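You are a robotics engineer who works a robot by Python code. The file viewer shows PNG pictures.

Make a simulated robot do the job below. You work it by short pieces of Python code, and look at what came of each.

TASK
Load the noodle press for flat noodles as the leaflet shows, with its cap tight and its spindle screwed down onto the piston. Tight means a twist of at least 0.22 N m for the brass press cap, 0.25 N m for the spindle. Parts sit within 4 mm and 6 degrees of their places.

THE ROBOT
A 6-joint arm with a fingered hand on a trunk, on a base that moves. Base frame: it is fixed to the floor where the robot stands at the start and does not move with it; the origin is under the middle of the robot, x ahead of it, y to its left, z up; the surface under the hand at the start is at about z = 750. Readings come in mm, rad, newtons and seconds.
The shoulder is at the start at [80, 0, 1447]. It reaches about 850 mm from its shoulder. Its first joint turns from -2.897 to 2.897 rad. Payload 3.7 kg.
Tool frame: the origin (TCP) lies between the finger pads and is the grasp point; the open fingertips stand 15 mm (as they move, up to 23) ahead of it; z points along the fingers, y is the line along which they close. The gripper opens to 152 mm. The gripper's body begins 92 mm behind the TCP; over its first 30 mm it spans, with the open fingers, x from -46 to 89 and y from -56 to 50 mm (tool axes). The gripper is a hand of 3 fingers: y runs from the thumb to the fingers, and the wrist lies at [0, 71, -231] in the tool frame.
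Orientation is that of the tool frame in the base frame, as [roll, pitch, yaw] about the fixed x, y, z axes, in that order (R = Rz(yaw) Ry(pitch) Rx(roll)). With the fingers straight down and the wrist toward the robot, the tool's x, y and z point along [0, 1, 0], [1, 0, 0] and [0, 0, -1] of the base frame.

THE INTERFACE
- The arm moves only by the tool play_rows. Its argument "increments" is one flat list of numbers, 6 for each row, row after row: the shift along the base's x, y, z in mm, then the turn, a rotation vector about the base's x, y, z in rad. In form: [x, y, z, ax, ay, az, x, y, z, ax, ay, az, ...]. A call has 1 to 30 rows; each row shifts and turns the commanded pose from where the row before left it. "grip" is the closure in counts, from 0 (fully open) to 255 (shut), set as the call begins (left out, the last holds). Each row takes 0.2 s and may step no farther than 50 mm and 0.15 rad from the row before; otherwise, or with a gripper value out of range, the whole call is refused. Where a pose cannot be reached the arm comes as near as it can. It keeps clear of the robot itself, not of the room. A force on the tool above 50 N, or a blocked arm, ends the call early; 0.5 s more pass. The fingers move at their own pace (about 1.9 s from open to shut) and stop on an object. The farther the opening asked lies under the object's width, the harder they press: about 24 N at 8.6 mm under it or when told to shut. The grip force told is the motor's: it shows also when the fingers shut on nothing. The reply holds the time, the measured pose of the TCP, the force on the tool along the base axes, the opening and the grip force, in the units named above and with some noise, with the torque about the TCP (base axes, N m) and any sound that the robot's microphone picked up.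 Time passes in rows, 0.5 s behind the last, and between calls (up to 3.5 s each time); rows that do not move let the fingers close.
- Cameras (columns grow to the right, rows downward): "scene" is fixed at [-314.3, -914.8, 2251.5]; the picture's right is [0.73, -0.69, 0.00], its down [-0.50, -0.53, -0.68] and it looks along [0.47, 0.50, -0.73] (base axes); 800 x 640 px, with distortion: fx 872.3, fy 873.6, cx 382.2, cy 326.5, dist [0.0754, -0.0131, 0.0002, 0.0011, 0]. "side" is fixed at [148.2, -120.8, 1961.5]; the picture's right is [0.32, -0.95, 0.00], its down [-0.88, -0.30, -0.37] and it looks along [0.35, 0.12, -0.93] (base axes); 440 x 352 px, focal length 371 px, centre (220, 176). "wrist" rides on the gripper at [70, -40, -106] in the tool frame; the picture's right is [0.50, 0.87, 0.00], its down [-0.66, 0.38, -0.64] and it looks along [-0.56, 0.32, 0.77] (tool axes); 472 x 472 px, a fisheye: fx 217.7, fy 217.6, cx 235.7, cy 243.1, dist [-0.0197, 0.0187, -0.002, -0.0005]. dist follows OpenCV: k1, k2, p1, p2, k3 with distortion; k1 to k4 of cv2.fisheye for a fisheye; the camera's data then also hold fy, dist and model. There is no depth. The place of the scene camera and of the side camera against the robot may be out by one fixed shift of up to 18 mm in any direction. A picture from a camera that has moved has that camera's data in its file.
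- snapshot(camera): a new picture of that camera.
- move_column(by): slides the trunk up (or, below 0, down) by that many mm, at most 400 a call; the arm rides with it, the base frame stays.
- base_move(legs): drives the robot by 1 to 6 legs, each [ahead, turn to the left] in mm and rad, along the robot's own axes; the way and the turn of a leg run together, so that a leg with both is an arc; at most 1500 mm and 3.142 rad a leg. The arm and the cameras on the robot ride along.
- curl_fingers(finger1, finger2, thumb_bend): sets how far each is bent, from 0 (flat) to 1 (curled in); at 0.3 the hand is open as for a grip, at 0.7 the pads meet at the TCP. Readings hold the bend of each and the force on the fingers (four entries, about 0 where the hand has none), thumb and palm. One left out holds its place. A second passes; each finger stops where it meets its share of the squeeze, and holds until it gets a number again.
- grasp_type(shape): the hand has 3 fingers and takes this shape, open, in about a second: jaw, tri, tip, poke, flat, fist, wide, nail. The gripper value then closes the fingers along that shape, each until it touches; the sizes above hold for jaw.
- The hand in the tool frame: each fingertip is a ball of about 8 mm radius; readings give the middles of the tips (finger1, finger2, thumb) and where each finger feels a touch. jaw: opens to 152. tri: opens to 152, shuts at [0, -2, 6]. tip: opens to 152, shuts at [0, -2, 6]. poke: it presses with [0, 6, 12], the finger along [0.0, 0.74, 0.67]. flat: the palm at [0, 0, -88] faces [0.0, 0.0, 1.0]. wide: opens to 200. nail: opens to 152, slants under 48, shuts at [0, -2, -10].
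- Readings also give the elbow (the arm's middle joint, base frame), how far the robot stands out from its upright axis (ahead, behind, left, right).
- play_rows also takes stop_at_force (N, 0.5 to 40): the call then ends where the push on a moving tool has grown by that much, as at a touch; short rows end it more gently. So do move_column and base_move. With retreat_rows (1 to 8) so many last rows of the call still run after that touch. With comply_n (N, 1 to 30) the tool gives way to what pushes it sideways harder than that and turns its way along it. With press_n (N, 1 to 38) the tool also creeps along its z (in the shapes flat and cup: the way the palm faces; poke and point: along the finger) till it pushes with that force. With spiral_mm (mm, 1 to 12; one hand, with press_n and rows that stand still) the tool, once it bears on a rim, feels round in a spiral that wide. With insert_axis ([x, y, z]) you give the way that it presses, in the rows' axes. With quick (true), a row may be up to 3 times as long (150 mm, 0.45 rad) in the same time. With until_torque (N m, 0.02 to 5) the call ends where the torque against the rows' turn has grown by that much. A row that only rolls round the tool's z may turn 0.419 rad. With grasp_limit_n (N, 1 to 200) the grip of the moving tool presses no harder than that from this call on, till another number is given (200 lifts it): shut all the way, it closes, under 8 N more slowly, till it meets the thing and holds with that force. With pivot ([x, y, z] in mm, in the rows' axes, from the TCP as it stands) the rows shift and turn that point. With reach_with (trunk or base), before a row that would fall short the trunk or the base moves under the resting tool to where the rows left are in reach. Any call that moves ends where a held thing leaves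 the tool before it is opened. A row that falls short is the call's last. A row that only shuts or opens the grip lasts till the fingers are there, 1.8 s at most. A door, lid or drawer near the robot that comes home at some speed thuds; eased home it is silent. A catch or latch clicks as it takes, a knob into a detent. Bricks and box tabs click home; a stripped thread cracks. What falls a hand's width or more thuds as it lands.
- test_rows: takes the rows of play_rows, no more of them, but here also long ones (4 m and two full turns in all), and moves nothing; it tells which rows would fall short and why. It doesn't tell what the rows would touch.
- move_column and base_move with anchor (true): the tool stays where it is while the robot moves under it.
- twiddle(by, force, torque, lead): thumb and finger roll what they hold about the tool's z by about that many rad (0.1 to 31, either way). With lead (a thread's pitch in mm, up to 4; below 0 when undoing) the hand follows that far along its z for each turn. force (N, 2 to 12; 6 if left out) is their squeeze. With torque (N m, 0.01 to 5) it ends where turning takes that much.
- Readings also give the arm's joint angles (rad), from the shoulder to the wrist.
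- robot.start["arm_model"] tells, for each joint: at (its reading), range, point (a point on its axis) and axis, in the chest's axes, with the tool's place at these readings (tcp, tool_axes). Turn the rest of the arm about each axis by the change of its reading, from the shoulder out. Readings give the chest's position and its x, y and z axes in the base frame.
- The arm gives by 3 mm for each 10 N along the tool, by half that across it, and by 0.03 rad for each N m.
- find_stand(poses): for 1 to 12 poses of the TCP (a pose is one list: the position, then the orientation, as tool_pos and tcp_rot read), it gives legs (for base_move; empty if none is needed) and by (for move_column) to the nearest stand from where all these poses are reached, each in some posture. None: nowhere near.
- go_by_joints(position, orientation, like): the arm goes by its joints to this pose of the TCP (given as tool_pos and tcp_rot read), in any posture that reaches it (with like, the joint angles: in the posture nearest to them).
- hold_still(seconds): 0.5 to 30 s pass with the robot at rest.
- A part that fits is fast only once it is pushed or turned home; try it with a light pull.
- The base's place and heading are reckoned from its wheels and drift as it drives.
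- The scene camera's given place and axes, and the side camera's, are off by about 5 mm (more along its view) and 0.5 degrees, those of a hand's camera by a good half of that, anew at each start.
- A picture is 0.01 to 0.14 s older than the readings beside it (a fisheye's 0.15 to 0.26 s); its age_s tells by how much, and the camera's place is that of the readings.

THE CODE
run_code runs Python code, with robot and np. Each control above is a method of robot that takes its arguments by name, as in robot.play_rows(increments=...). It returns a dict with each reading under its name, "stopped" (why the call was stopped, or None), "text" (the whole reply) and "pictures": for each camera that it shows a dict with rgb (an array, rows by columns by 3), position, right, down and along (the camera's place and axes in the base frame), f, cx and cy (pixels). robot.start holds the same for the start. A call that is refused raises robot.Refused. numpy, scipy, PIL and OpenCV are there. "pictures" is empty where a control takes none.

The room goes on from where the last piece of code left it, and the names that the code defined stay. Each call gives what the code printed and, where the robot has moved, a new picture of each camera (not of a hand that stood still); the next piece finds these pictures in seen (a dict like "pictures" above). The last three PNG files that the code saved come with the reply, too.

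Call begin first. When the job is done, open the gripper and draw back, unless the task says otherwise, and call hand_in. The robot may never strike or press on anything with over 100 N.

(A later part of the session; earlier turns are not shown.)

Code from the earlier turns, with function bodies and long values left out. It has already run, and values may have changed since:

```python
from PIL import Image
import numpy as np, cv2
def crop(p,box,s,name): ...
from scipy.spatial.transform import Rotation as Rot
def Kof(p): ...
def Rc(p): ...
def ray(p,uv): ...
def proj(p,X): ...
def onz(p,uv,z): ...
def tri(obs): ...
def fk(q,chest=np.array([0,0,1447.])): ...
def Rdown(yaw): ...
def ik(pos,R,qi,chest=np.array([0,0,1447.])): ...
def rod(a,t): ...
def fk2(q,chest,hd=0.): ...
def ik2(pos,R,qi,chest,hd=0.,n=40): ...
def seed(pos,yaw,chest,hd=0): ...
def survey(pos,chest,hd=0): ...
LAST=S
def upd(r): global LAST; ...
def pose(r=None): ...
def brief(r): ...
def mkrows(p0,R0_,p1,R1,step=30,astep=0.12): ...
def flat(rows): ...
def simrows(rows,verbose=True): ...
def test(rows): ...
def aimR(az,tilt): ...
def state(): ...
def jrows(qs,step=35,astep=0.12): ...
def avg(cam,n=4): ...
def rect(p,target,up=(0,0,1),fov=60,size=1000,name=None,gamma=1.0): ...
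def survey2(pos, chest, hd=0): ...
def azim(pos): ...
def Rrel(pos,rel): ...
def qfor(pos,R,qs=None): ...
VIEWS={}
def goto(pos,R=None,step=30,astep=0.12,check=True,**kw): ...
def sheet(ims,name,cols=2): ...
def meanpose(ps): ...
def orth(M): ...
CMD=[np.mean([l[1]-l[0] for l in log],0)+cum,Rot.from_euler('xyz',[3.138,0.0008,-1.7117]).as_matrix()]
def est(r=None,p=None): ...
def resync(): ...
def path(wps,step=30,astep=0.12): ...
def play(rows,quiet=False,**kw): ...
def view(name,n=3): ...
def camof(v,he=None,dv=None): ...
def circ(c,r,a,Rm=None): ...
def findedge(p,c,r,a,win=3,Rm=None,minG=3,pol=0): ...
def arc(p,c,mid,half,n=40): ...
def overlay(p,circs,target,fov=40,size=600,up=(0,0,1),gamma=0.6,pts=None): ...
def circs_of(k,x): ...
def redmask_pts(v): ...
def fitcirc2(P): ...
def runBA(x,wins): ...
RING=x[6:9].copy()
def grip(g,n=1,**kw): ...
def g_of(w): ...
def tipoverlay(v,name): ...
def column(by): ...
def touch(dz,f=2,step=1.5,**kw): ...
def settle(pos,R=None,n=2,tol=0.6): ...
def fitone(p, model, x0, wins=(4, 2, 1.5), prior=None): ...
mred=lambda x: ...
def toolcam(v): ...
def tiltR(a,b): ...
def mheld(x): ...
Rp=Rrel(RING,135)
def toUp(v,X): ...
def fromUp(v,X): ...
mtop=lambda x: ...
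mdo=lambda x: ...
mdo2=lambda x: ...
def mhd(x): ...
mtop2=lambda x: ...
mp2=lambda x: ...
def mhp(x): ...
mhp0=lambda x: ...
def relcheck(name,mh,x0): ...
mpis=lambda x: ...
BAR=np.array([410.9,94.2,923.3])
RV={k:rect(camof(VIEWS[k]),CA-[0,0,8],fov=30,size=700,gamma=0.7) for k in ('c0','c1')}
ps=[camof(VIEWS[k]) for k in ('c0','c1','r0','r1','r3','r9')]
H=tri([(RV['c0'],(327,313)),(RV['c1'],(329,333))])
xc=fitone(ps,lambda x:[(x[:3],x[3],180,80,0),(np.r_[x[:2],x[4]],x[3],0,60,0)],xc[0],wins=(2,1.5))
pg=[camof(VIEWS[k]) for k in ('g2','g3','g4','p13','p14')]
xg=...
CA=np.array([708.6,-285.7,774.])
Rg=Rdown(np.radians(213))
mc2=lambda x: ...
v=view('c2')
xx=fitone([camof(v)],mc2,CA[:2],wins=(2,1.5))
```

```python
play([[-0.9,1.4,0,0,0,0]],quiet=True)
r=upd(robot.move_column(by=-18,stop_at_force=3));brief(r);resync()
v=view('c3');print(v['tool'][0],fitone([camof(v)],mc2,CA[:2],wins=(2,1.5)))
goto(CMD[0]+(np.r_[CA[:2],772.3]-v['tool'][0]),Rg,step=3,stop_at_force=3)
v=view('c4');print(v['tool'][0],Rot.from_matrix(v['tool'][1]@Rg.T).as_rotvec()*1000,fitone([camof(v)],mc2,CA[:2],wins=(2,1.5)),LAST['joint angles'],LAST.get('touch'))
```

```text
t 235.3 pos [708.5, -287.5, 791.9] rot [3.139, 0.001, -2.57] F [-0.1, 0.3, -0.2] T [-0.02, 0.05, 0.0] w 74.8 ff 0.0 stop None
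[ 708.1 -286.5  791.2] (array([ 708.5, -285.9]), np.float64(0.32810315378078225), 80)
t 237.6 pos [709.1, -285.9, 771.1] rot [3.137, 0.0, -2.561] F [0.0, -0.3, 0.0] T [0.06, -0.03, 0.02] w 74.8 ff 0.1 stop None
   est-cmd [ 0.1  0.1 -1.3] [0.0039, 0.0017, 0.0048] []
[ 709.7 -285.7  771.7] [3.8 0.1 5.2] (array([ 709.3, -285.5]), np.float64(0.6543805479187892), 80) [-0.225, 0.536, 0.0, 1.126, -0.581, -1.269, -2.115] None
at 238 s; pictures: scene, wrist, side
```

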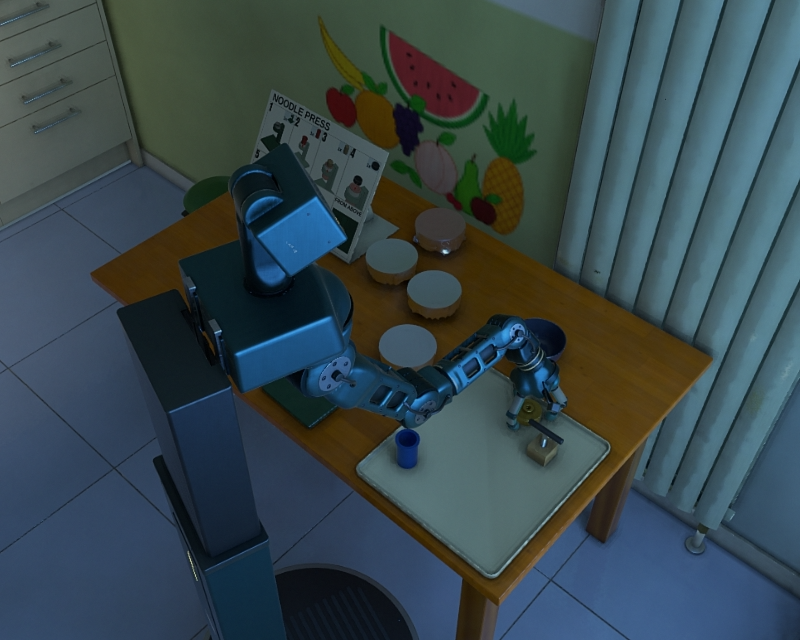

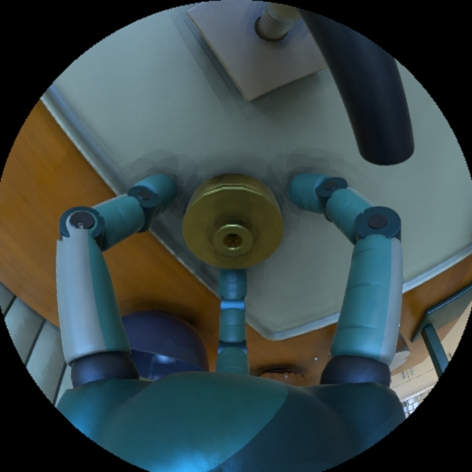

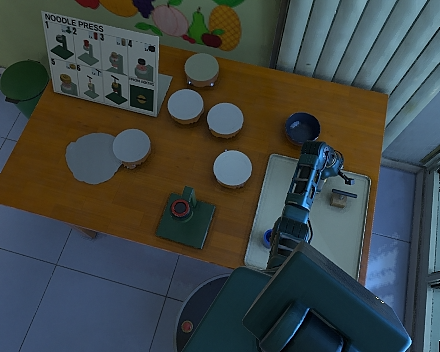

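```python
play([[-0.5,0,0.7,0,0,0]],grip=g_of(66),quiet=True)
v=view('c5')
r=grip(255,8,grasp_limit_n=14);print(r['finger forces'],r['fingertips'],r.get('touch'))
v=view('c6');ZC=v['tool'][0][2];print(ZC)
goto(CMD[0]+[0,0,24],step=5)
goto(np.r_[CMD[0][:2],880],step=15)
v=view('c7');print(LAST['mean force'],LAST['fingertips'])
def mhc(x):
    Rm=tiltR(x[3],x[4]);c=np.array(x[:3])
    return [(c,29.9,180,100,0,Rm),(c-18.1*Rm[:,2],29.9,0,40,0,Rm)]
ims=[]
for k in ('c5','c6','c7'):
    p=toolcam(VIEWS[k]);xh=fitone([p],mhc,[0,0,1.3,0,0],prior=[3,3,1,0.05,0.05],wins=(2.5,1.5));print(np.round(xh[0],3).tolist(),xh[1:])
    ims.append(overlay(p,[(m[0],m[1],m[5]) for m in mhc(xh[0])],(0,0,-5),fov=45,size=500,gamma=0.6))
sheet(ims,'a.png',3)
```

```text
t 242.0 pos [708.6, -286.2, 772.3] rot [3.137, 0.0, -2.561] F [-0.8, 0.6, 0.3] T [-0.02, -0.03, 0.0] w 54.0 ff 14.0 stop None
   est-cmd [ 0.5  0.4 -1. ] [0.0036, 0.0016, 0.0061] []
[12.3, 12.4, 0.0, 0.0, 12.2, 0.0] [[30.1, 17.2, 6.0], [-30.0, 17.9, 5.7], [-0.4, -35.5, 5.5]] [[24.9, 14.8, 6.4], [-26.2, 13.8, 6.0], [-1.3, -28.5, 5.1]]
772.3486547178046
t 244.0 pos [707.9, -286.2, 795.3] rot [3.137, 0.0, -2.561] F [-0.9, 0.5, -1.8] T [0.0, 0.03, 0.0] w 54.0 ff 13.7 stop None
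   est-cmd [-0.6 -0.  -1.8] [0.0039, 0.0019, 0.005] []
t 245.7 pos [709.5, -284.8, 880.7] rot [3.137, 0.002, -2.561] F [-0.4, -0.1, -2.1] T [0.01, 0.02, -0.03] w 54.3 ff 13.7 stop None
   est-cmd [0.5 1.6 0.2] [0.0043, 0.0006, 0.0066] []
[0.08, -0.03, -1.82] [[30.1, 17.2, 6.0], [-30.0, 17.9, 5.7], [-0.4, -35.5, 5.5]]
[0.52, -0.08, 1.242, 0.019, -0.001] (np.float64(0.35038167934837844), 85)
[0.408, -0.051, 1.691, 0.034, -0.005] (np.float64(0.41407668049191404), 85)
[0.262, 0.209, 1.865, 0.029, 0.002] (np.float64(0.42679287885937567), 85)
at 246 s; pictures: scene, wrist, side, a.png
```

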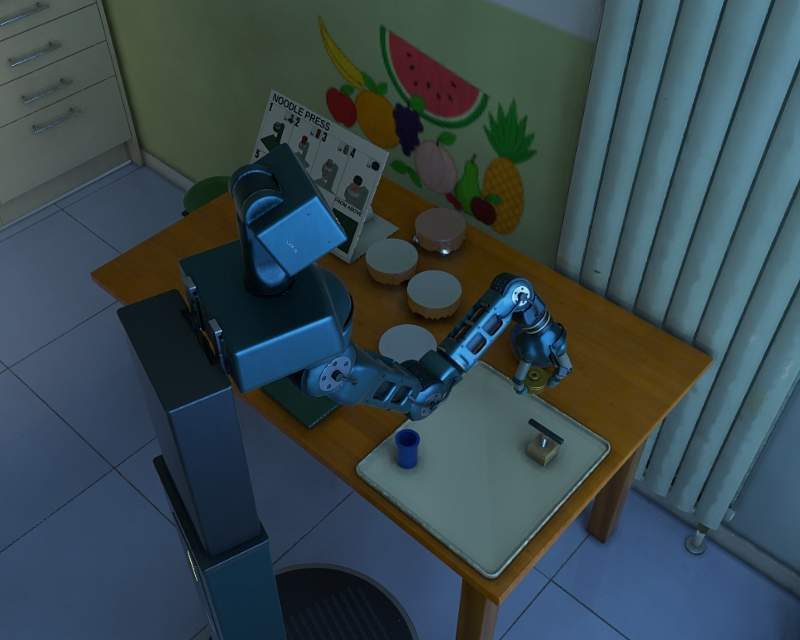

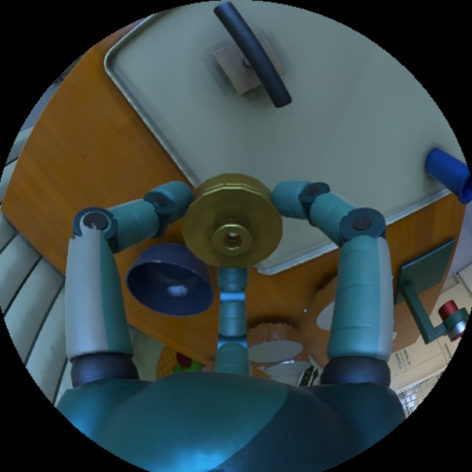

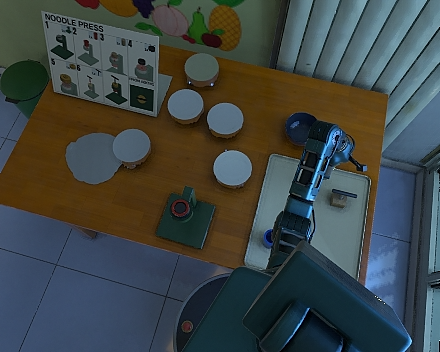

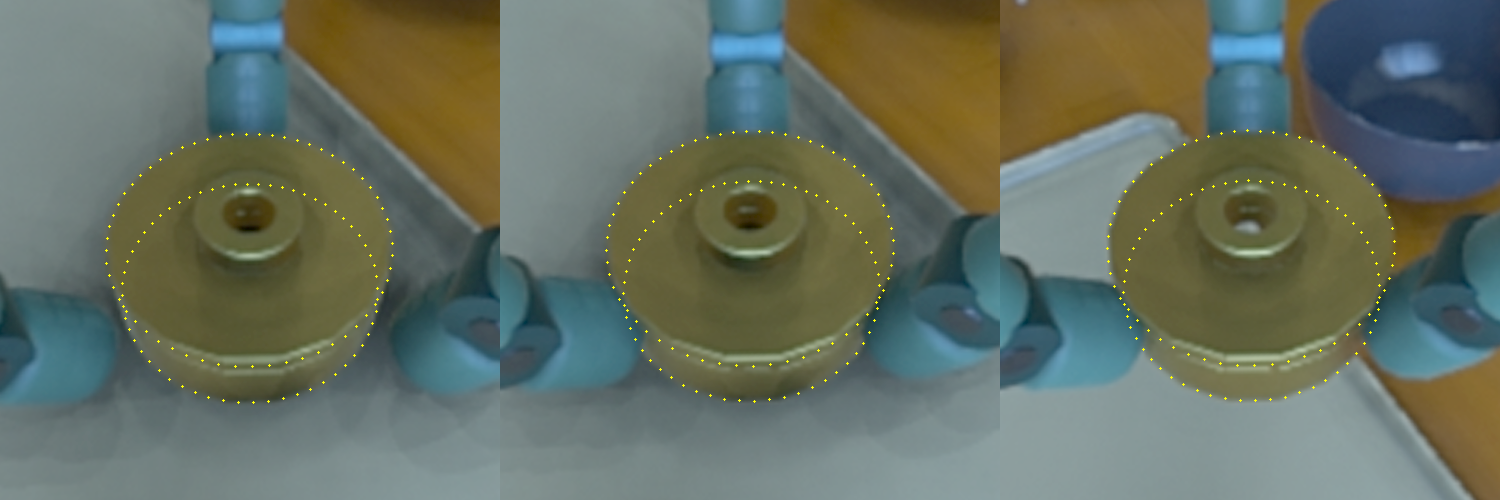

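```python
column(175);resync()
goto((560,-130,1000),Rrel((560,-130,0),150),step=25,quiet=True)
Rs=Rrel(BAR,166)
goto(np.r_[BAR[:2],995],Rs,step=25,quiet=True)
goto(np.r_[BAR[:2],965],Rs,step=10)
mhc0=lambda x:mhc(np.r_[x[:2],1.4,0,0])
v,h,b,rr=relcheck('c8',mhc0,[0,0]);print(LAST['joint angles'],LAST['chest position'])
p=toolcam(v);r2=toUp(v,np.r_[BAR[:2],902.3])
xg=fitone([p],lambda x:[(np.r_[x,r2[2]],25.8,0,50,0),(np.r_[x,r2[2]],34.9,-50,35,0)],r2[:2],wins=(2,1.5));print(xg,r2)
```

```text
t 248.9 pos [708.5, -285.3, 1054.6] rot [3.136, 0.0, -2.561] F [0.6, 0.3, -2.1] T [0.02, -0.05, -0.04] w 54.3 ff 14.1 stop None
   chest [126.2, -194.2, 1463.4] est-cmd [-0.2  0.9 -1.3]
t 255.1 pos [410.6, 95.0, 965.2] rot [-3.137, 0.004, -0.841] F [0.1, -1.1, -1.7] T [-0.01, -0.02, -0.01] w 54.0 ff 13.9 stop None
   est-cmd [-0.6  0.5  0.4] [0.0056, -0.0006, -0.003] []
held [-0.0, 0.45] 0.7540481752543191 barrel seen [1.57, -0.22] 0.9178194210528674 barrel by pose [0.97, -0.14, -42.77]
[-1.286, 0.04, 0.0, 1.941, -0.197, -1.304, -2.854] [126.2, -193.6, 1464.1]
(array([ 0.2, -0. ]), np.float64(0.3754184451407562), 78) [  1.1  -0.3 -63.8]
at 256 s; pictures: scene, wrist, side, a.png
```

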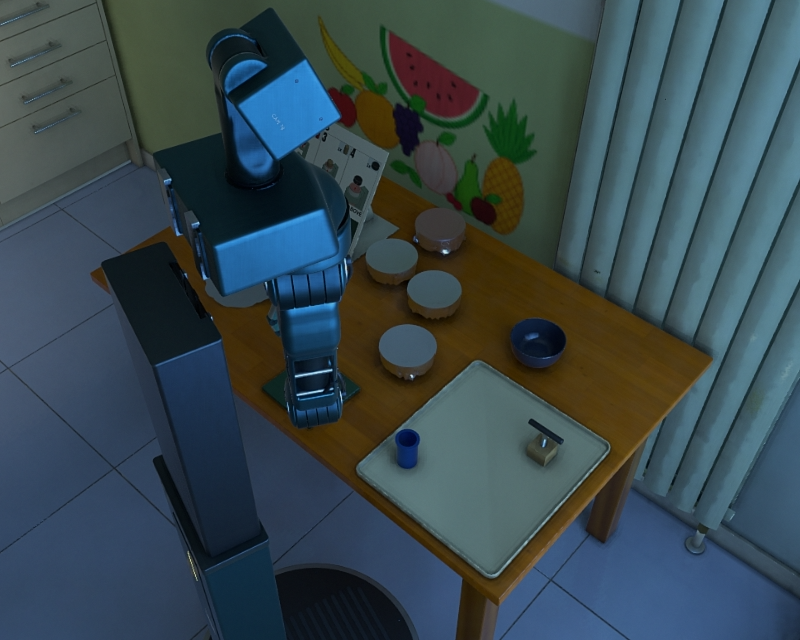

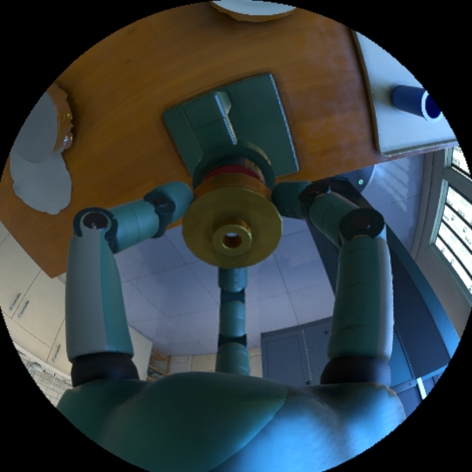

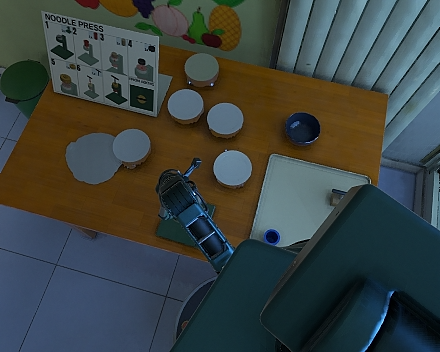

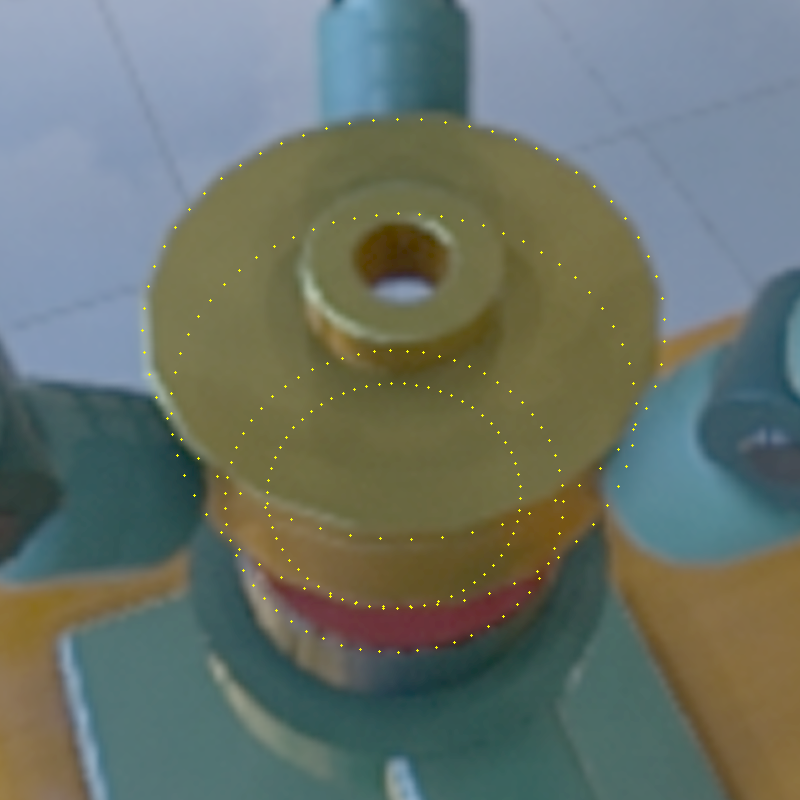

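```python
play([[0.2,-0.2,-9,0,0,0]]*2,quiet=True)
v=view('c9');print(fromUp(v,[0,0.2,-17.5])-BAR)
r=touch(-24,3,0.8);print(r['finger forces'],r.get('touch'))
v=view('c10');print(fromUp(v,[0,0.2,-17.5])-BAR,LAST['mean force'],LAST['ft_torque'])
p=toolcam(v);xh=fitone([p],mhc,[0,0,1.3,0,0],prior=[3,3,1,0.05,0.05],wins=(2.5,1.5));print(np.round(xh[0],3).tolist(),xh[1:])
Image.fromarray(overlay(p,[(m[0],m[1],m[5]) for m in mhc(xh[0])],(0,0,-10),fov=45,size=800,gamma=0.6)).save('a.png')
```

```text
[ 1.  -0.4  7.1]
t 261.4 pos [410.9, 95.1, 934.0] rot [-3.138, 0.004, -0.841] F [-0.5, -0.7, -3.1] T [-0.07, 0.05, -0.03] w 54.2 ff 14.3 stop stopped in row 19: the force on the tool changed by as much as was asked; the commanded pose now lies on the row's line, as far along as the tool got
   est-cmd [0. 0. 0.] [0.0, 0.0, 0.0] []
[11.9, 13.1, 0.1, 0.1, 12.5, 0.0] [[24.4, 15.2, 6.7], [-26.3, 12.8, 6.2], [-0.8, -30.4, 6.3]]
[-0.5  0.5 -7.7] [-0.44, -0.55, -2.55] [-0.05, 0.0, 0.01]
[0.699, 0.399, 1.387, 0.051, 0.013] (np.float64(0.5624523253433664), 84)
at 262 s; pictures: scene, wrist, side, a.png
```

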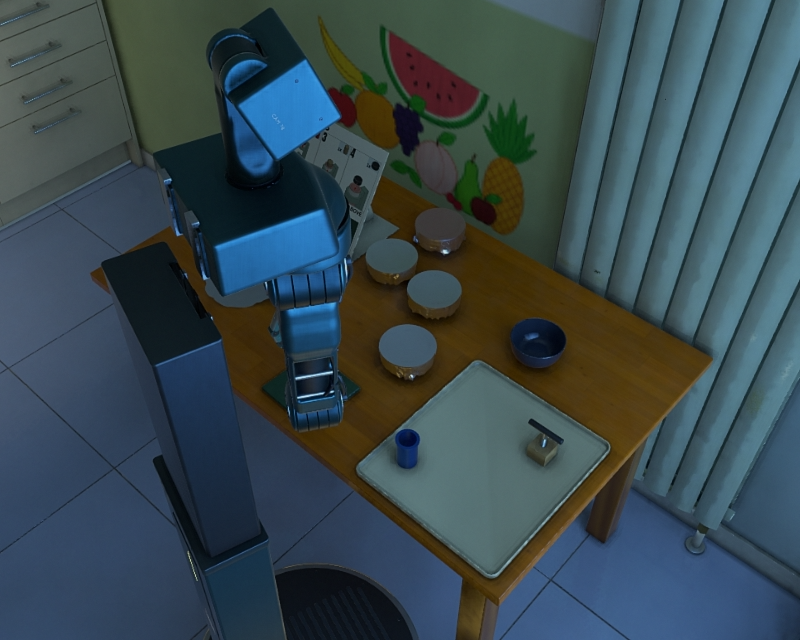

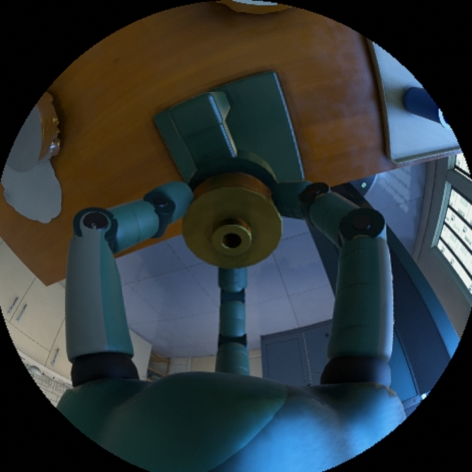

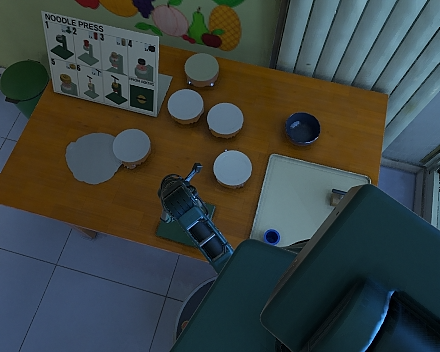

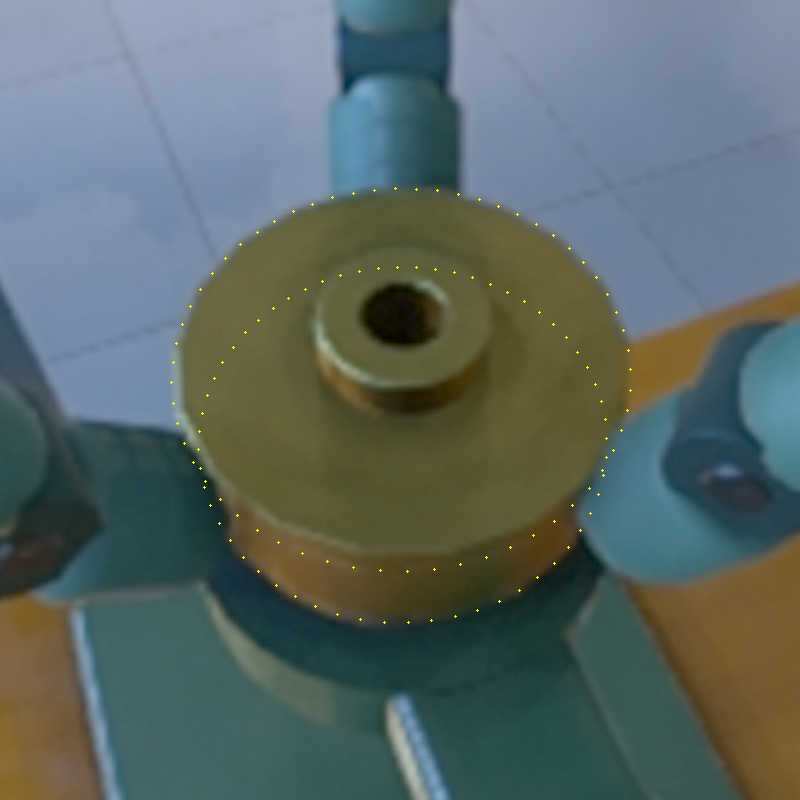

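```python
def turn(ang,step=0.1,dz=0,**kw):
    n=int(np.ceil(abs(ang)/step));rows=[[0,0,dz/n,0,0,ang/n]]*n
    assert simrows(rows,False)<2
    return play(rows,**kw)
r=turn(-1.4,0.08,press_n=3,until_torque=0.25);print(r['text'])
v=view('c11');print(v['tool'][0],LAST['mean force'],LAST['ft_torque'])
p=toolcam(v);xh=fitone([p],mhc,[0,0,1.3,0,0],prior=[3,3,1,0.05,0.05],wins=(2.5,1.5));print(np.round(xh[0],3).tolist(),xh[1:])
Image.fromarray(overlay(p,[(m[0],m[1],m[5]) for m in mhc(xh[0])],(0,0,-10),fov=45,size=800,gamma=0.6)).save('a.png')
```

```text
t 266.0 pos [410.1, 94.6, 931.6] rot [-3.14, 0.002, -2.24] F [-1.6, 1.7, -0.3] T [0.09, 0.06, 0.04] w 54.6 ff 14.1 stop None
   est-cmd [0. 0. 0.] [0.0, 0.0, 0.0] []
t: 266.0
tool_pos: [410.1, 94.6, 931.6]
tcp_rot: [-3.14, 0.002, -2.24]
ft_force: [-1.6, 1.7, -0.3]
ft_torque: [0.09, 0.06, 0.04]
width: 54.6
finger_force: 14.1
shape: jaw
bend: [0.56, 0.56, 0.55]
finger forces: [11.4, 14.2, 0.0, 0.0, 12.5, 0.0]
fingertips: [[30.1, 17.2, 6.0], [-31.0, 18.2, 6.0], [-0.4, -35.5, 5.5]]
touch: [[25.1, 14.8, 7.1], [-26.0, 14.2, 5.5], [-1.2, -28.8, 6.0]]
joint angles: [-1.415, 0.255, 0.0, 1.524, -0.717, -1.895, -1.508]
elbow: [246.9, -103.4, 1142.4]
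joints allow a turn about the tool's z of: [0.175, -1.396]
trunk travel left (down, up): [-825.0, 15.0]
robot x, y, heading: [119.5, -191.9, -0.254]
stands out: [278.0, 268.0, 431.0, 304.0]
chest position: [125.7, -193.9, 1464.1]
chest axes: [[0.9679, -0.2514, 0.0002], [0.2514, 0.9679, 0.0], [-0.0002, 0.0001, 1.0]]
[410.4  94.3 931.8] [-1.36, 1.25, 0.89] [0.08, 0.03, 0.06]
[0.834, 0.718, 1.86, 0.045, 0.034] (np.float64(0.500779237576358), 85)
at 267 s; pictures: scene, wrist, side, a.png
```

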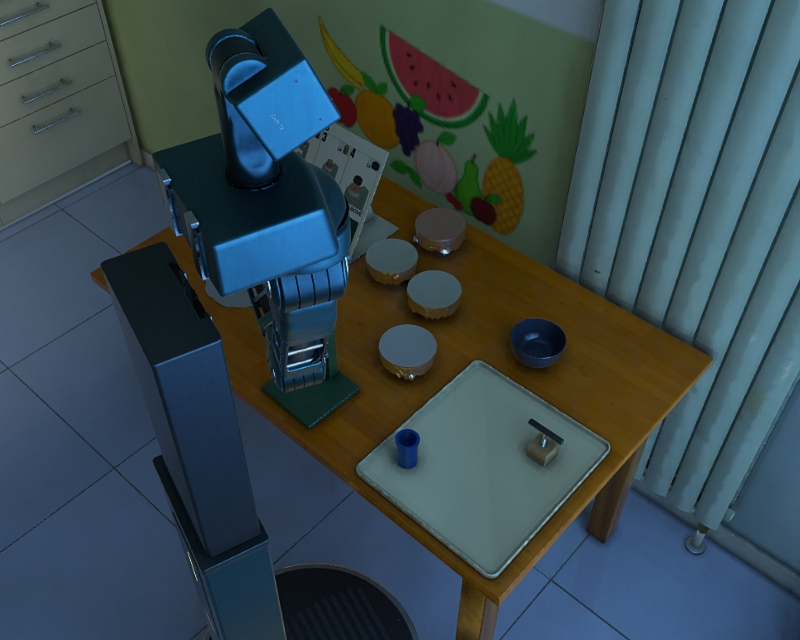

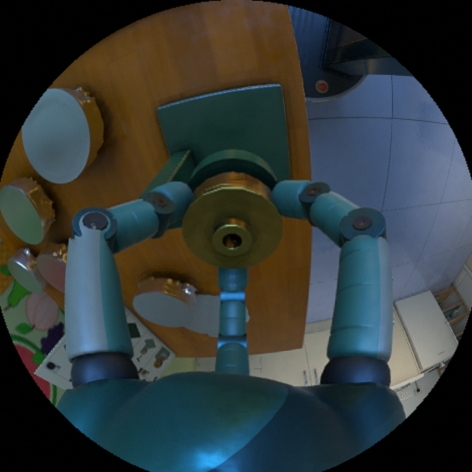

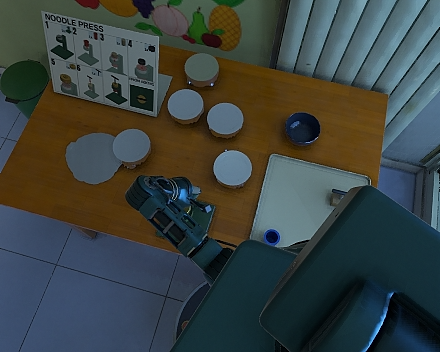

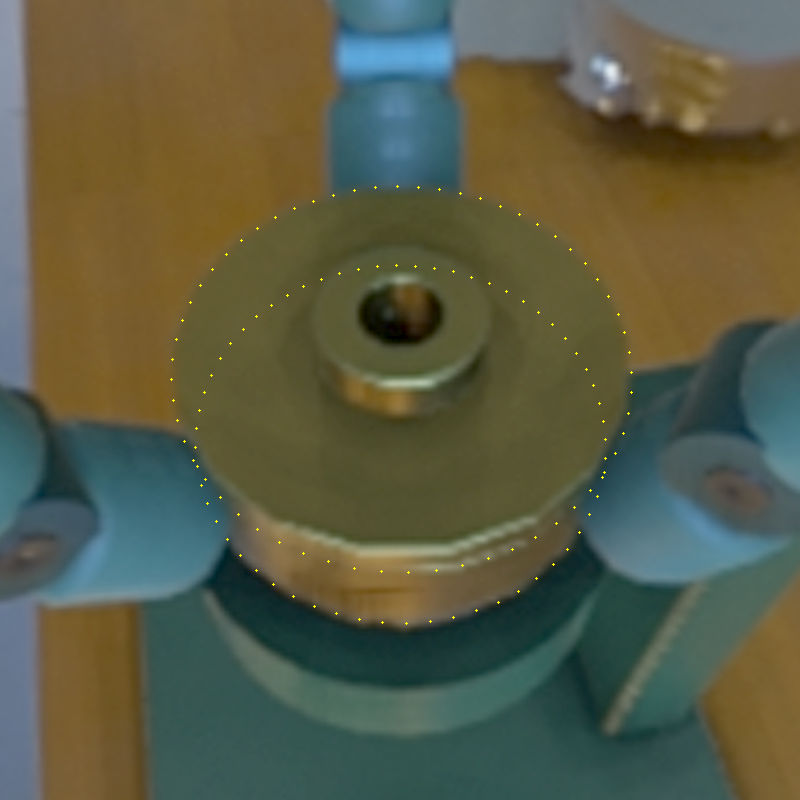

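```python
def yaw_of(R): return np.arctan2(R[1,0],R[0,0])
def captop(v):
    x=fitone([camof(v)],lambda x:[(x[:3],29.9,180,100,0)],np.r_[BAR[:2],v['tool'][0][2]+1.4],prior=[0.4,0.4,5],wins=(2.5,1.5));return x[0]
TOT=1.4
def capstroke(ut=0.25,gl=14,step=0.08):
    global TOT
    z=est()[0][2]
    grip(g_of(76),3,quiet=True)
    goto(np.r_[BAR[:2],z],Rs,quiet=True)
    settle(np.r_[BAR[:2],z],None,n=1,tol=0.9)
    v=view('cs');print('cap top',captop(v))
    grip(255,6,grasp_limit_n=gl,quiet=True);print('gripped F',LAST['mean force'],LAST['ft_torque'],LAST['width'])
    y0=yaw_of(est()[1])
    r=turn(-1.4,step,press_n=2,until_torque=ut)
    dy=(y0-yaw_of(est()[1]))%(2*np.pi);TOT+=dy
    upd(robot.hold_still(seconds=0.5));print('turned %.2f total %.0f deg'%(dy,np.degrees(TOT)),LAST['mean force'],LAST['ft_torque'])
    return r
for i in range(2):
    r=capstroke()
    if r['stopped']: break
```

```text
settled [-0.9 -0.6 -0.5] None
cap top [410.2  94.2 934.5]
gripped F [-0.32, -0.01, 0.13] [0.03, 0.0, 0.05] 54.3
t 278.1 pos [410.9, 94.4, 929.4] rot [-3.138, -0.001, -2.237] F [1.5, 3.1, 1.7] T [0.03, 0.0, 0.05] w 54.9 ff 14.1 stop None
   est-cmd [0. 0. 0.] [0.0, 0.0, 0.0] []
turned 1.39 total 160 deg [0.86, 2.81, 1.51] [0.03, 0.01, 0.05]
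settled [ 0.2 -0.4 -0.1] None
cap top [410.4  94.4 933.5]
gripped F [-0.22, -0.16, -0.07] [0.01, -0.02, 0.02] 55.5
t 290.7 pos [409.9, 94.6, 926.3] rot [-3.139, 0.004, -2.241] F [-1.4, -1.9, 0.6] T [-0.03, 0.01, 0.04] w 55.5 ff 14.4 stop None
   est-cmd [0. 0. 0.] [0.0, 0.0, 0.0] []
turned 1.40 total 240 deg [-1.77, -1.45, 0.41] [-0.01, 0.01, 0.03]
at 291 s; pictures: scene, wrist, side
```

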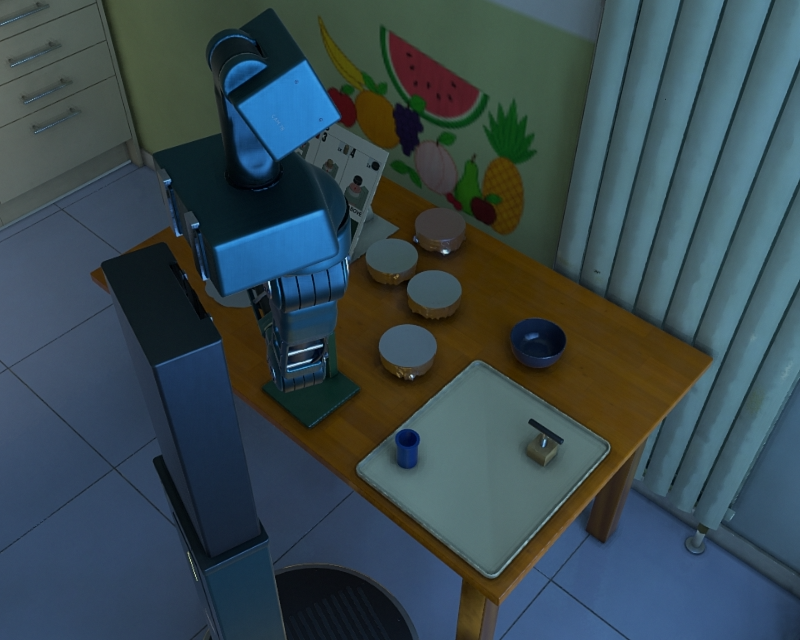

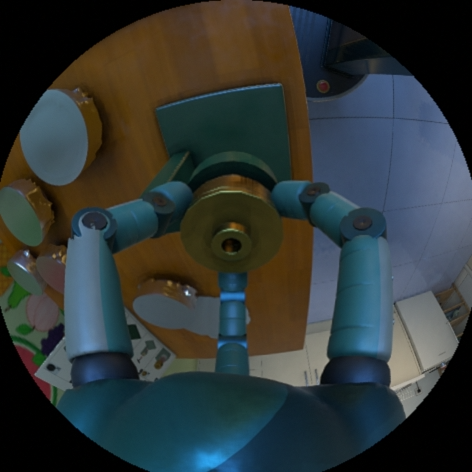

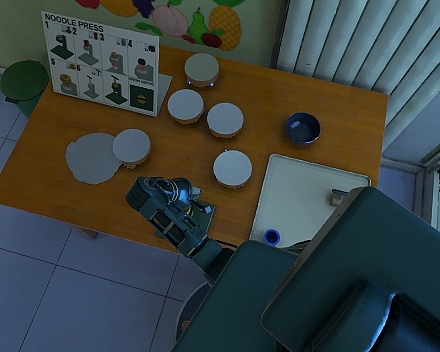

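```python
ZT=932.5
def capstroke(ut=0.25,gl=14,step=0.08):
    global TOT,ZT
    grip(g_of(76),3,quiet=True)
    goto(np.r_[BAR[:2],ZT-1.4],Rs,quiet=True)
    v=view('cs');c=captop(v);print('cap top',c);ZT=c[2]
    settle(np.r_[410.6,94.3,ZT-1.4],None,n=1,tol=0.9)
    grip(255,6,grasp_limit_n=gl,quiet=True);print('gripped F',LAST['mean force'],LAST['ft_torque'],LAST['width'])
    y0=yaw_of(est()[1])
    r=turn(-1.4,step,dz=-1.0,until_torque=ut)
    dy=(y0-yaw_of(est()[1]))%(2*np.pi);TOT+=dy;ZT-=dy/1.4
    upd(robot.hold_still(seconds=0.5));print('turned %.2f total %.0f deg'%(dy,np.degrees(TOT)),LAST['mean force'],LAST['ft_torque'])
    return r
for i in range(3):
    r=capstroke()
    if r['stopped']: break
```

```text
cap top [410.3  94.4 932.8]
settled [ 0.4  0.5 -0.1] None
gripped F [-0.29, 0.31, 0.15] [0.06, 0.05, 0.04] 54.1
t 303.7 pos [411.5, 92.7, 930.9] rot [3.138, -0.004, -2.239] F [0.3, 0.3, 0.6] T [-0.01, 0.0, 0.06] w 54.6 ff 13.8 stop None
   est-cmd [ 1.7 -1.2 -0.9] [-0.0011, 0.0052, -0.0021] []
turned 1.40 total 320 deg [0.17, -0.18, 0.08] [-0.01, 0.01, -0.01]
cap top [410.2  94.1 932.2]
settled [-0.4  1.1 -0.1] None
gripped F [-0.37, 0.11, 0.06] [0.08, -0.11, 0.03] 55.2
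t 316.3 pos [411.0, 94.3, 929.3] rot [3.139, 0.003, -2.239] F [2.0, 0.4, 3.7] T [-0.02, -0.05, 0.01] w 54.9 ff 14.4 stop None
   est-cmd [ 1.4  0.1 -2. ] [0.0035, 0.0006, -0.0001] []
turned 1.40 total 401 deg [0.93, 0.51, 2.94] [-0.02, -0.04, 0.03]
cap top [410.4  94.2 931.2]
settled [-0.6  0.8 -0.4] None
gripped F [0.36, 0.3, -0.01] [0.01, -0.04, 0.01] 53.6
t 328.2 pos [411.8, 93.8, 928.4] rot [3.138, -0.003, -2.246] F [2.1, 2.4, 0.1] T [0.0, -0.03, 0.02] w 53.8 ff 14.3 stop None
   est-cmd [ 1.5  0.2 -3. ] [-0.0003, 0.0041, -0.0081] []
turned 1.40 total 481 deg [2.29, 1.18, 0.9] [0.01, -0.03, 0.02]
at 329 s; pictures: scene, wrist, side
```

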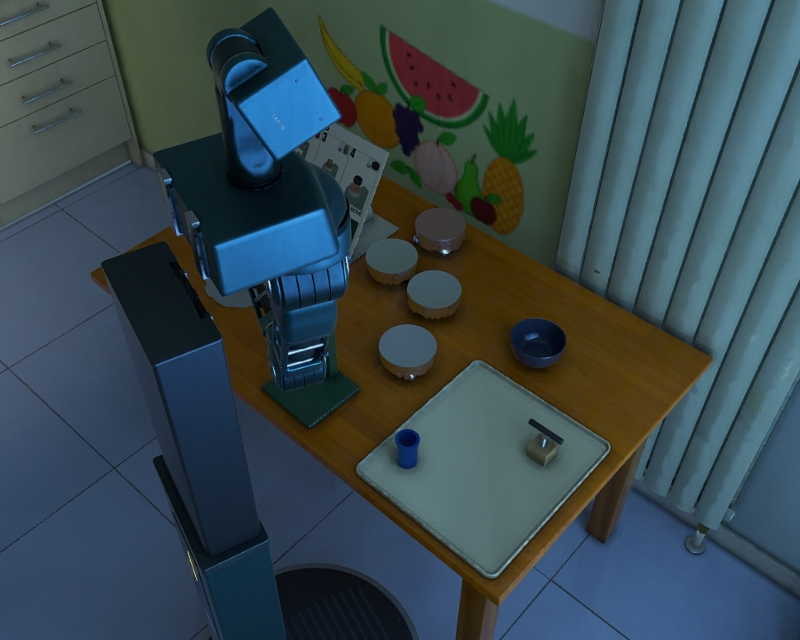

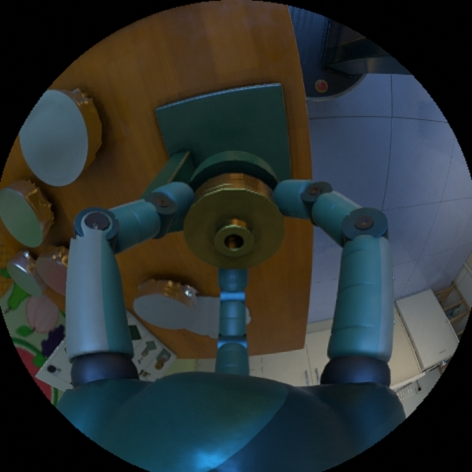

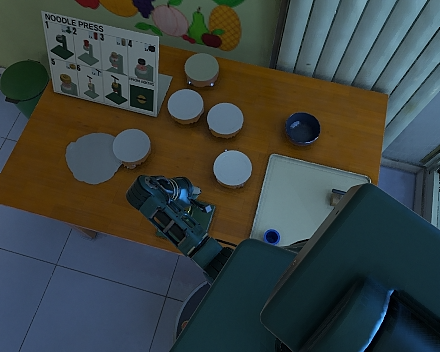

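```python
for i in range(5):
    r=capstroke(step=0.06)
    if r['stopped']: break
print(r['text'])
```

```text
cap top [411.3  94.3 927. ]
settled [-1.6 -0.7 -0.9] None
gripped F [-0.41, 0.7, 0.08] [0.0, -0.02, -0.01] 55.3
t 341.8 pos [410.0, 94.5, 923.4] rot [3.138, -0.002, -2.246] F [-0.6, 2.3, -0.2] T [0.01, 0.03, 0.02] w 55.1 ff 14.0 stop None
   est-cmd [ 0.6  0.5 -4.6] [0.002, 0.0031, -0.0079] []
turned 1.40 total 561 deg [-1.35, 2.77, -0.08] [-0.01, 0.0, 0.01]
cap top [411.   94.1 925.2]
settled [ 0.8 -0.3 -1.4] None
gripped F [-0.16, 0.57, 0.08] [-0.02, -0.01, -0.05] 54.0
t 355.0 pos [411.0, 93.5, 922.6] rot [3.137, -0.002, -2.236] F [1.0, -2.1, -0.4] T [0.04, 0.01, 0.03] w 53.4 ff 14.0 stop None
   est-cmd [ 0.4 -0.7 -3.1] [0.0024, 0.0046, 0.0012] []
turned 1.39 total 640 deg [0.81, -2.0, -0.08] [0.05, -0.03, 0.04]
cap top [411.3  94.5 924.2]
settled [-0.6 -0.8 -1.8] None
gripped F [0.29, 0.71, -0.03] [0.01, -0.03, -0.01] 54.4
t 368.8 pos [410.3, 94.3, 921.2] rot [3.139, -0.002, -2.243] F [-1.6, 0.9, -0.2] T [-0.01, 0.02, 0.05] w 54.2 ff 14.3 stop None
   est-cmd [ 0.5  0.7 -1.6] [-0.0001, 0.0036, -0.0056] []
turned 1.40 total 720 deg [-1.68, 1.8, 0.12] [0.01, 0.0, 0.04]
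cap top [411.   94.3 924.3]
settled [ 0.9 -0.9 -0.6] None
gripped F [-0.16, 0.0, -0.08] [0.01, -0.02, 0.04] 53.8
t 382.1 pos [411.5, 93.1, 921.8] rot [3.141, 0.0, -2.245] F [-2.7, -1.0, 0.8] T [-0.02, 0.03, 0.03] w 54.1 ff 14.3 stop None
   est-cmd [-0.3  0.7 -1.1] [0.0012, 0.0005, -0.0075] []
turned 1.40 total 800 deg [-3.59, -1.26, 0.15] [0.01, 0.05, 0.07]
cap top [410.4  94.  927.7]
settled [-0.5 -1.1 -1.3] None
gripped F [-0.07, 0.01, -0.03] [0.05, -0.03, -0.01] 54.5
t 397.0 pos [410.0, 95.1, 924.2] rot [3.14, -0.004, -2.241] F [0.2, -2.3, -1.5] T [-0.02, -0.02, 0.05] w 53.7 ff 13.3 stop None
   est-cmd [-0.   1.2 -0.4] [-0.0022, 0.0037, -0.0028] []
turned 1.40 total 881 deg [0.84, -2.61, -2.19] [-0.02, -0.06, 0.02]
t: 397.0
tool_pos: [410.0, 95.1, 924.2]
tcp_rot: [3.14, -0.004, -2.241]
ft_force: [0.2, -2.3, -1.5]
ft_torque: [-0.02, -0.02, 0.05]
width: 53.7
finger_force: 13.3
shape: jaw
bend: [0.56, 0.56, 0.56]
finger forces: [11.7, 11.0, 0.0, 0.0, 13.3, 0.1]
fingertips: [[31.3, 17.5, 5.4], [-30.1, 17.3, 6.4], [-0.4, -34.7, 6.5]]
touch: [[26.0, 14.2, 5.9], [-25.6, 15.4, 5.2], [0.0, -30.6, 5.7]]
joint angles: [-1.417, 0.258, 0.0, 1.492, -0.707, -1.878, -1.489]
elbow: [251.8, -101.7, 1142.3]
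joints allow a turn about the tool's z of: [0.175, -1.396]
trunk travel left (down, up): [-825.0, 15.0]
robot x, y, heading: [119.5, -191.9, -0.254]
stands out: [277.0, 268.0, 432.0, 304.0]
chest position: [125.9, -193.2, 1462.4]
chest axes: [[0.9679, -0.2515, -0.0006], [0.2515, 0.9679, -0.0005], [0.0007, 0.0003, 1.0]]
at 398 s; pictures: scene, wrist, side
```

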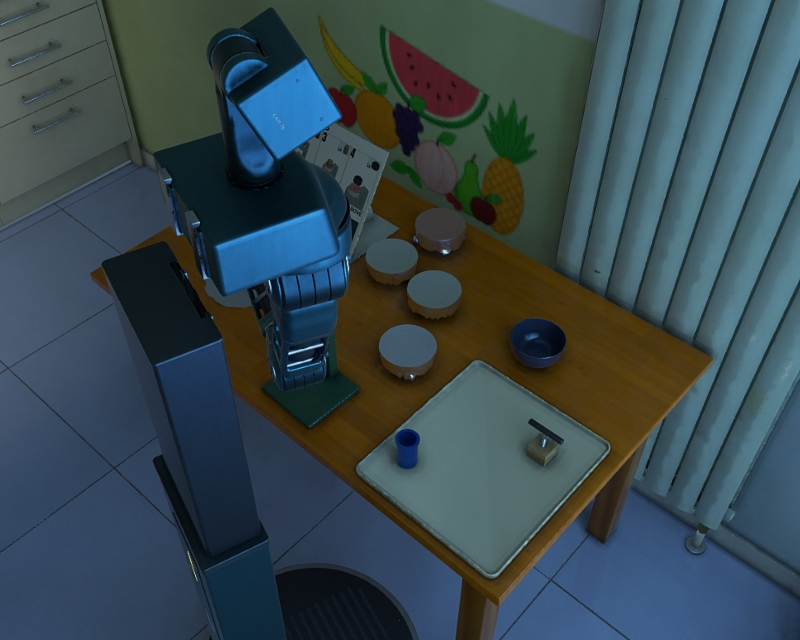

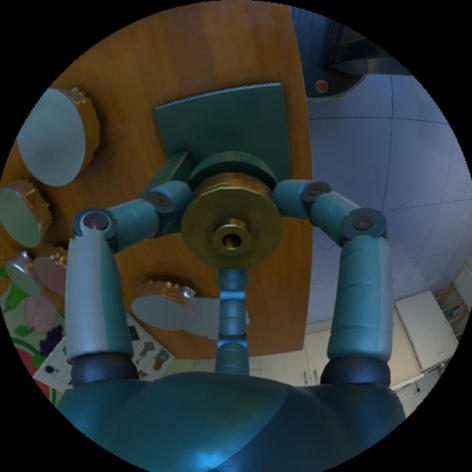

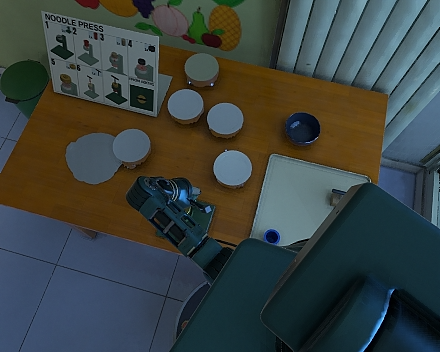

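```python
grip(g_of(90),3,quiet=True);resync()
goto(np.r_[BAR[:2],950],None,quiet=True);view('k0')
goto(np.r_[BAR[:2],950],Rrel(BAR,130),quiet=True);view('k1')
goto(np.r_[BAR[:2],950],Rs,quiet=True);view('k2')
ps=[camof(VIEWS[k]) for k in ('k0','k1','k2')]
mcap=lambda x:[(x[:3],29.9,180,100,0),(np.r_[x[:2],x[2]-18.1],29.9,0,50,0)]
xk=fitone(ps,mcap,np.r_[BAR[:2],927],wins=(3,1.5));print(xk)
sheet([overlay(p,[m[:2] for m in mcap(xk[0])]+[(xk[0]+[0,0,8.5],5),(np.r_[BAR[:2],902.3],34.9)],BAR,fov=38,size=520) for p in ps],'a.png',3)
```

```text
(array([410.7,  93.8, 927.8]), np.float64(0.6380918401788388), 233)
at 406 s; pictures: scene, wrist, side, a.png
```

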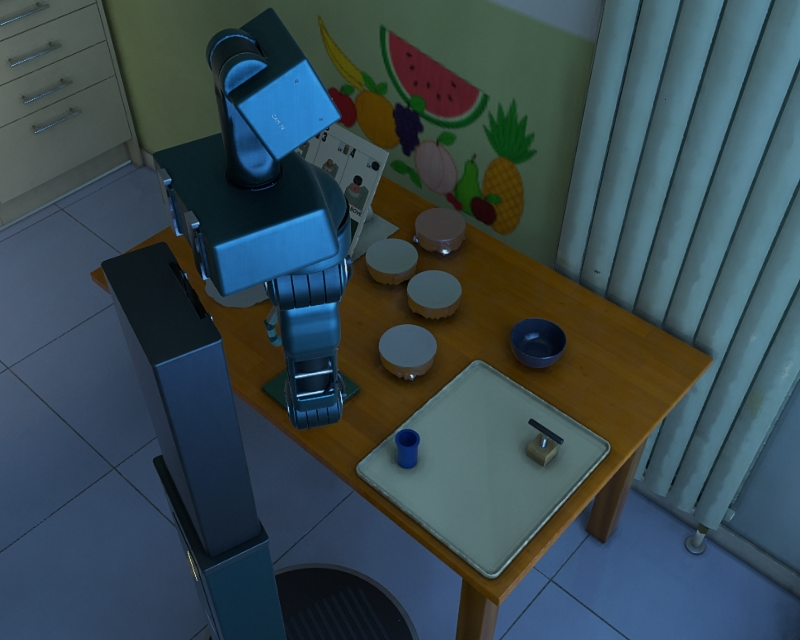

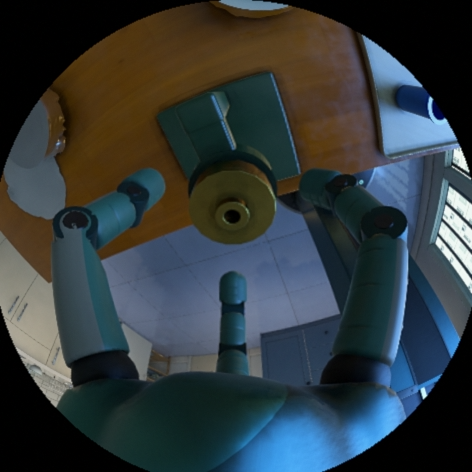

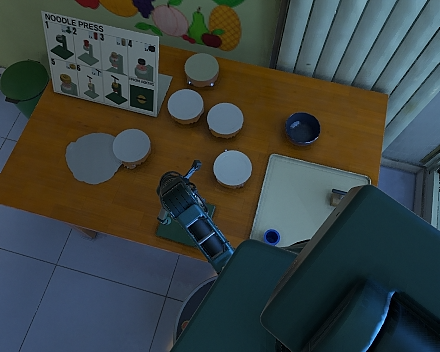

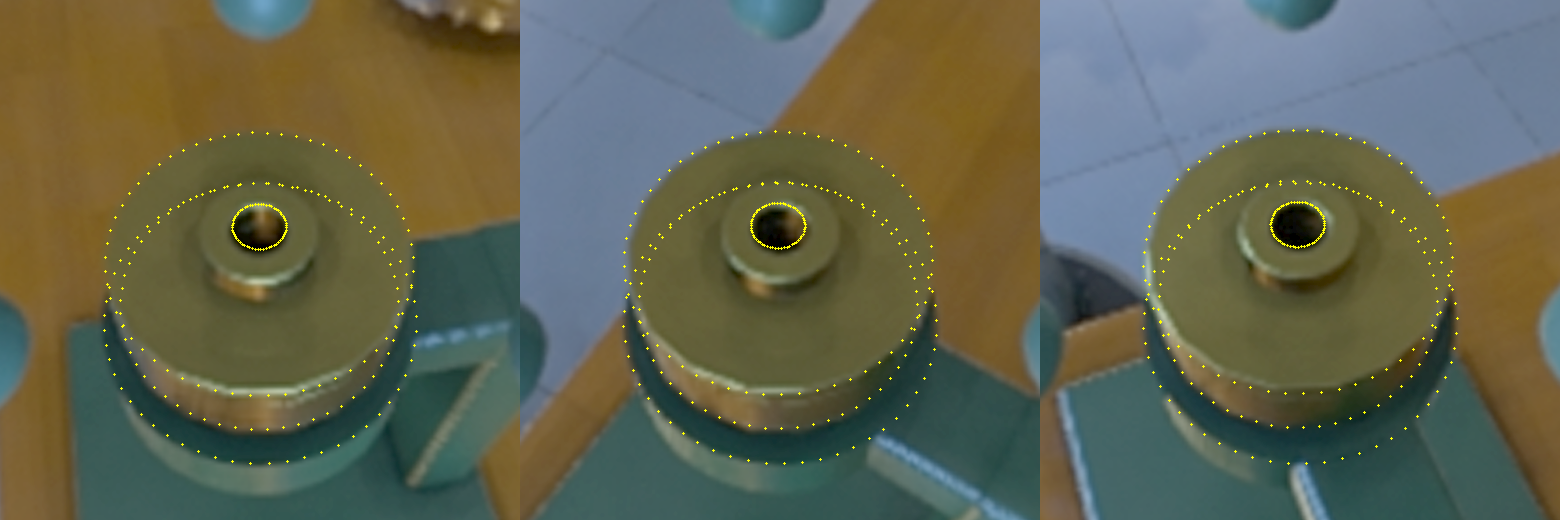

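```python
AXIS=np.array([410.7,94.1]);ZT=927.8
def capstroke(ut=0.25,gl=14,step=0.05):
    global TOT,ZT
    grip(g_of(76),3,quiet=True);resync()
    goto(np.r_[AXIS,ZT-1.4],Rs,step=10,quiet=True)
    settle(np.r_[AXIS,ZT-1.4],None,n=1,tol=0.9)
    grip(255,6,grasp_limit_n=gl,quiet=True);print('gripped F',LAST['mean force'],LAST['ft_torque'],LAST['width'])
    y0=yaw_of(est()[1])
    r=turn(-1.4,step,dz=-0.6,until_torque=ut)
    dy=(y0-yaw_of(est()[1])+1)%(2*np.pi)-1;TOT+=dy;ZT-=dy*3/6.283
    upd(robot.hold_still(seconds=0.5));print('turned %.2f total %.0f deg'%(dy,np.degrees(TOT)),LAST['mean force'],LAST['ft_torque'])
    return r
for i in range(3):
    r=capstroke()
    if r['stopped']: break
print(r['text'])
```

```text
settled [-0.3 -0.4  0.7] None
gripped F [0.02, -0.27, 0.05] [-0.01, 0.01, -0.01] 53.8
t 415.0 pos [410.2, 94.2, 925.5] rot [-3.138, -0.002, -1.645] F [-0.5, -0.7, -0.4] T [-0.02, -0.01, 0.03] w 54.0 ff 14.3 stop stopped in row 17: the torque grew by the amount asked; the commanded pose is now the measured one
   est-cmd [0. 0. 0.] [0.0, 0.0, 0.0] []
turned 0.81 total 927 deg [-0.36, -0.85, 0.0] [-0.02, 0.0, 0.02]
t: 415.0
tool_pos: [410.2, 94.2, 925.5]
tcp_rot: [-3.138, -0.002, -1.645]
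ft_force: [-0.5, -0.7, -0.4]
ft_torque: [-0.02, -0.01, 0.03]
width: 54.0
finger_force: 14.3
shape: jaw
bend: [0.57, 0.56, 0.55]
finger forces: [13.1, 13.4, 0.1, 0.1, 13.9, 0.0]
fingertips: [[30.0, 16.7, 5.7], [-29.3, 17.9, 6.3], [0.1, -34.6, 6.5]]
touch: [[25.2, 14.0, 5.7], [-25.6, 13.3, 5.7], [-1.2, -29.6, 6.3]]
joint angles: [-1.414, 0.131, 0.0, 1.669, -0.656, -1.536, -1.976]
elbow: [232.6, -145.5, 1131.4]
joints allow a turn about the tool's z of: [0.698, -0.873]
trunk travel left (down, up): [-825.0, 15.0]
robot x, y, heading: [119.5, -191.9, -0.254]
stands out: [280.0, 268.0, 413.0, 304.0]
chest position: [125.4, -194.7, 1464.6]
chest axes: [[0.9679, -0.2515, 0.0], [0.2515, 0.9679, 0.0002], [-0.0001, -0.0002, 1.0]]
stopped in row 17: the torque grew by the amount asked; the commanded pose is now the measured one
at 416 s; pictures: scene, wrist, side
```

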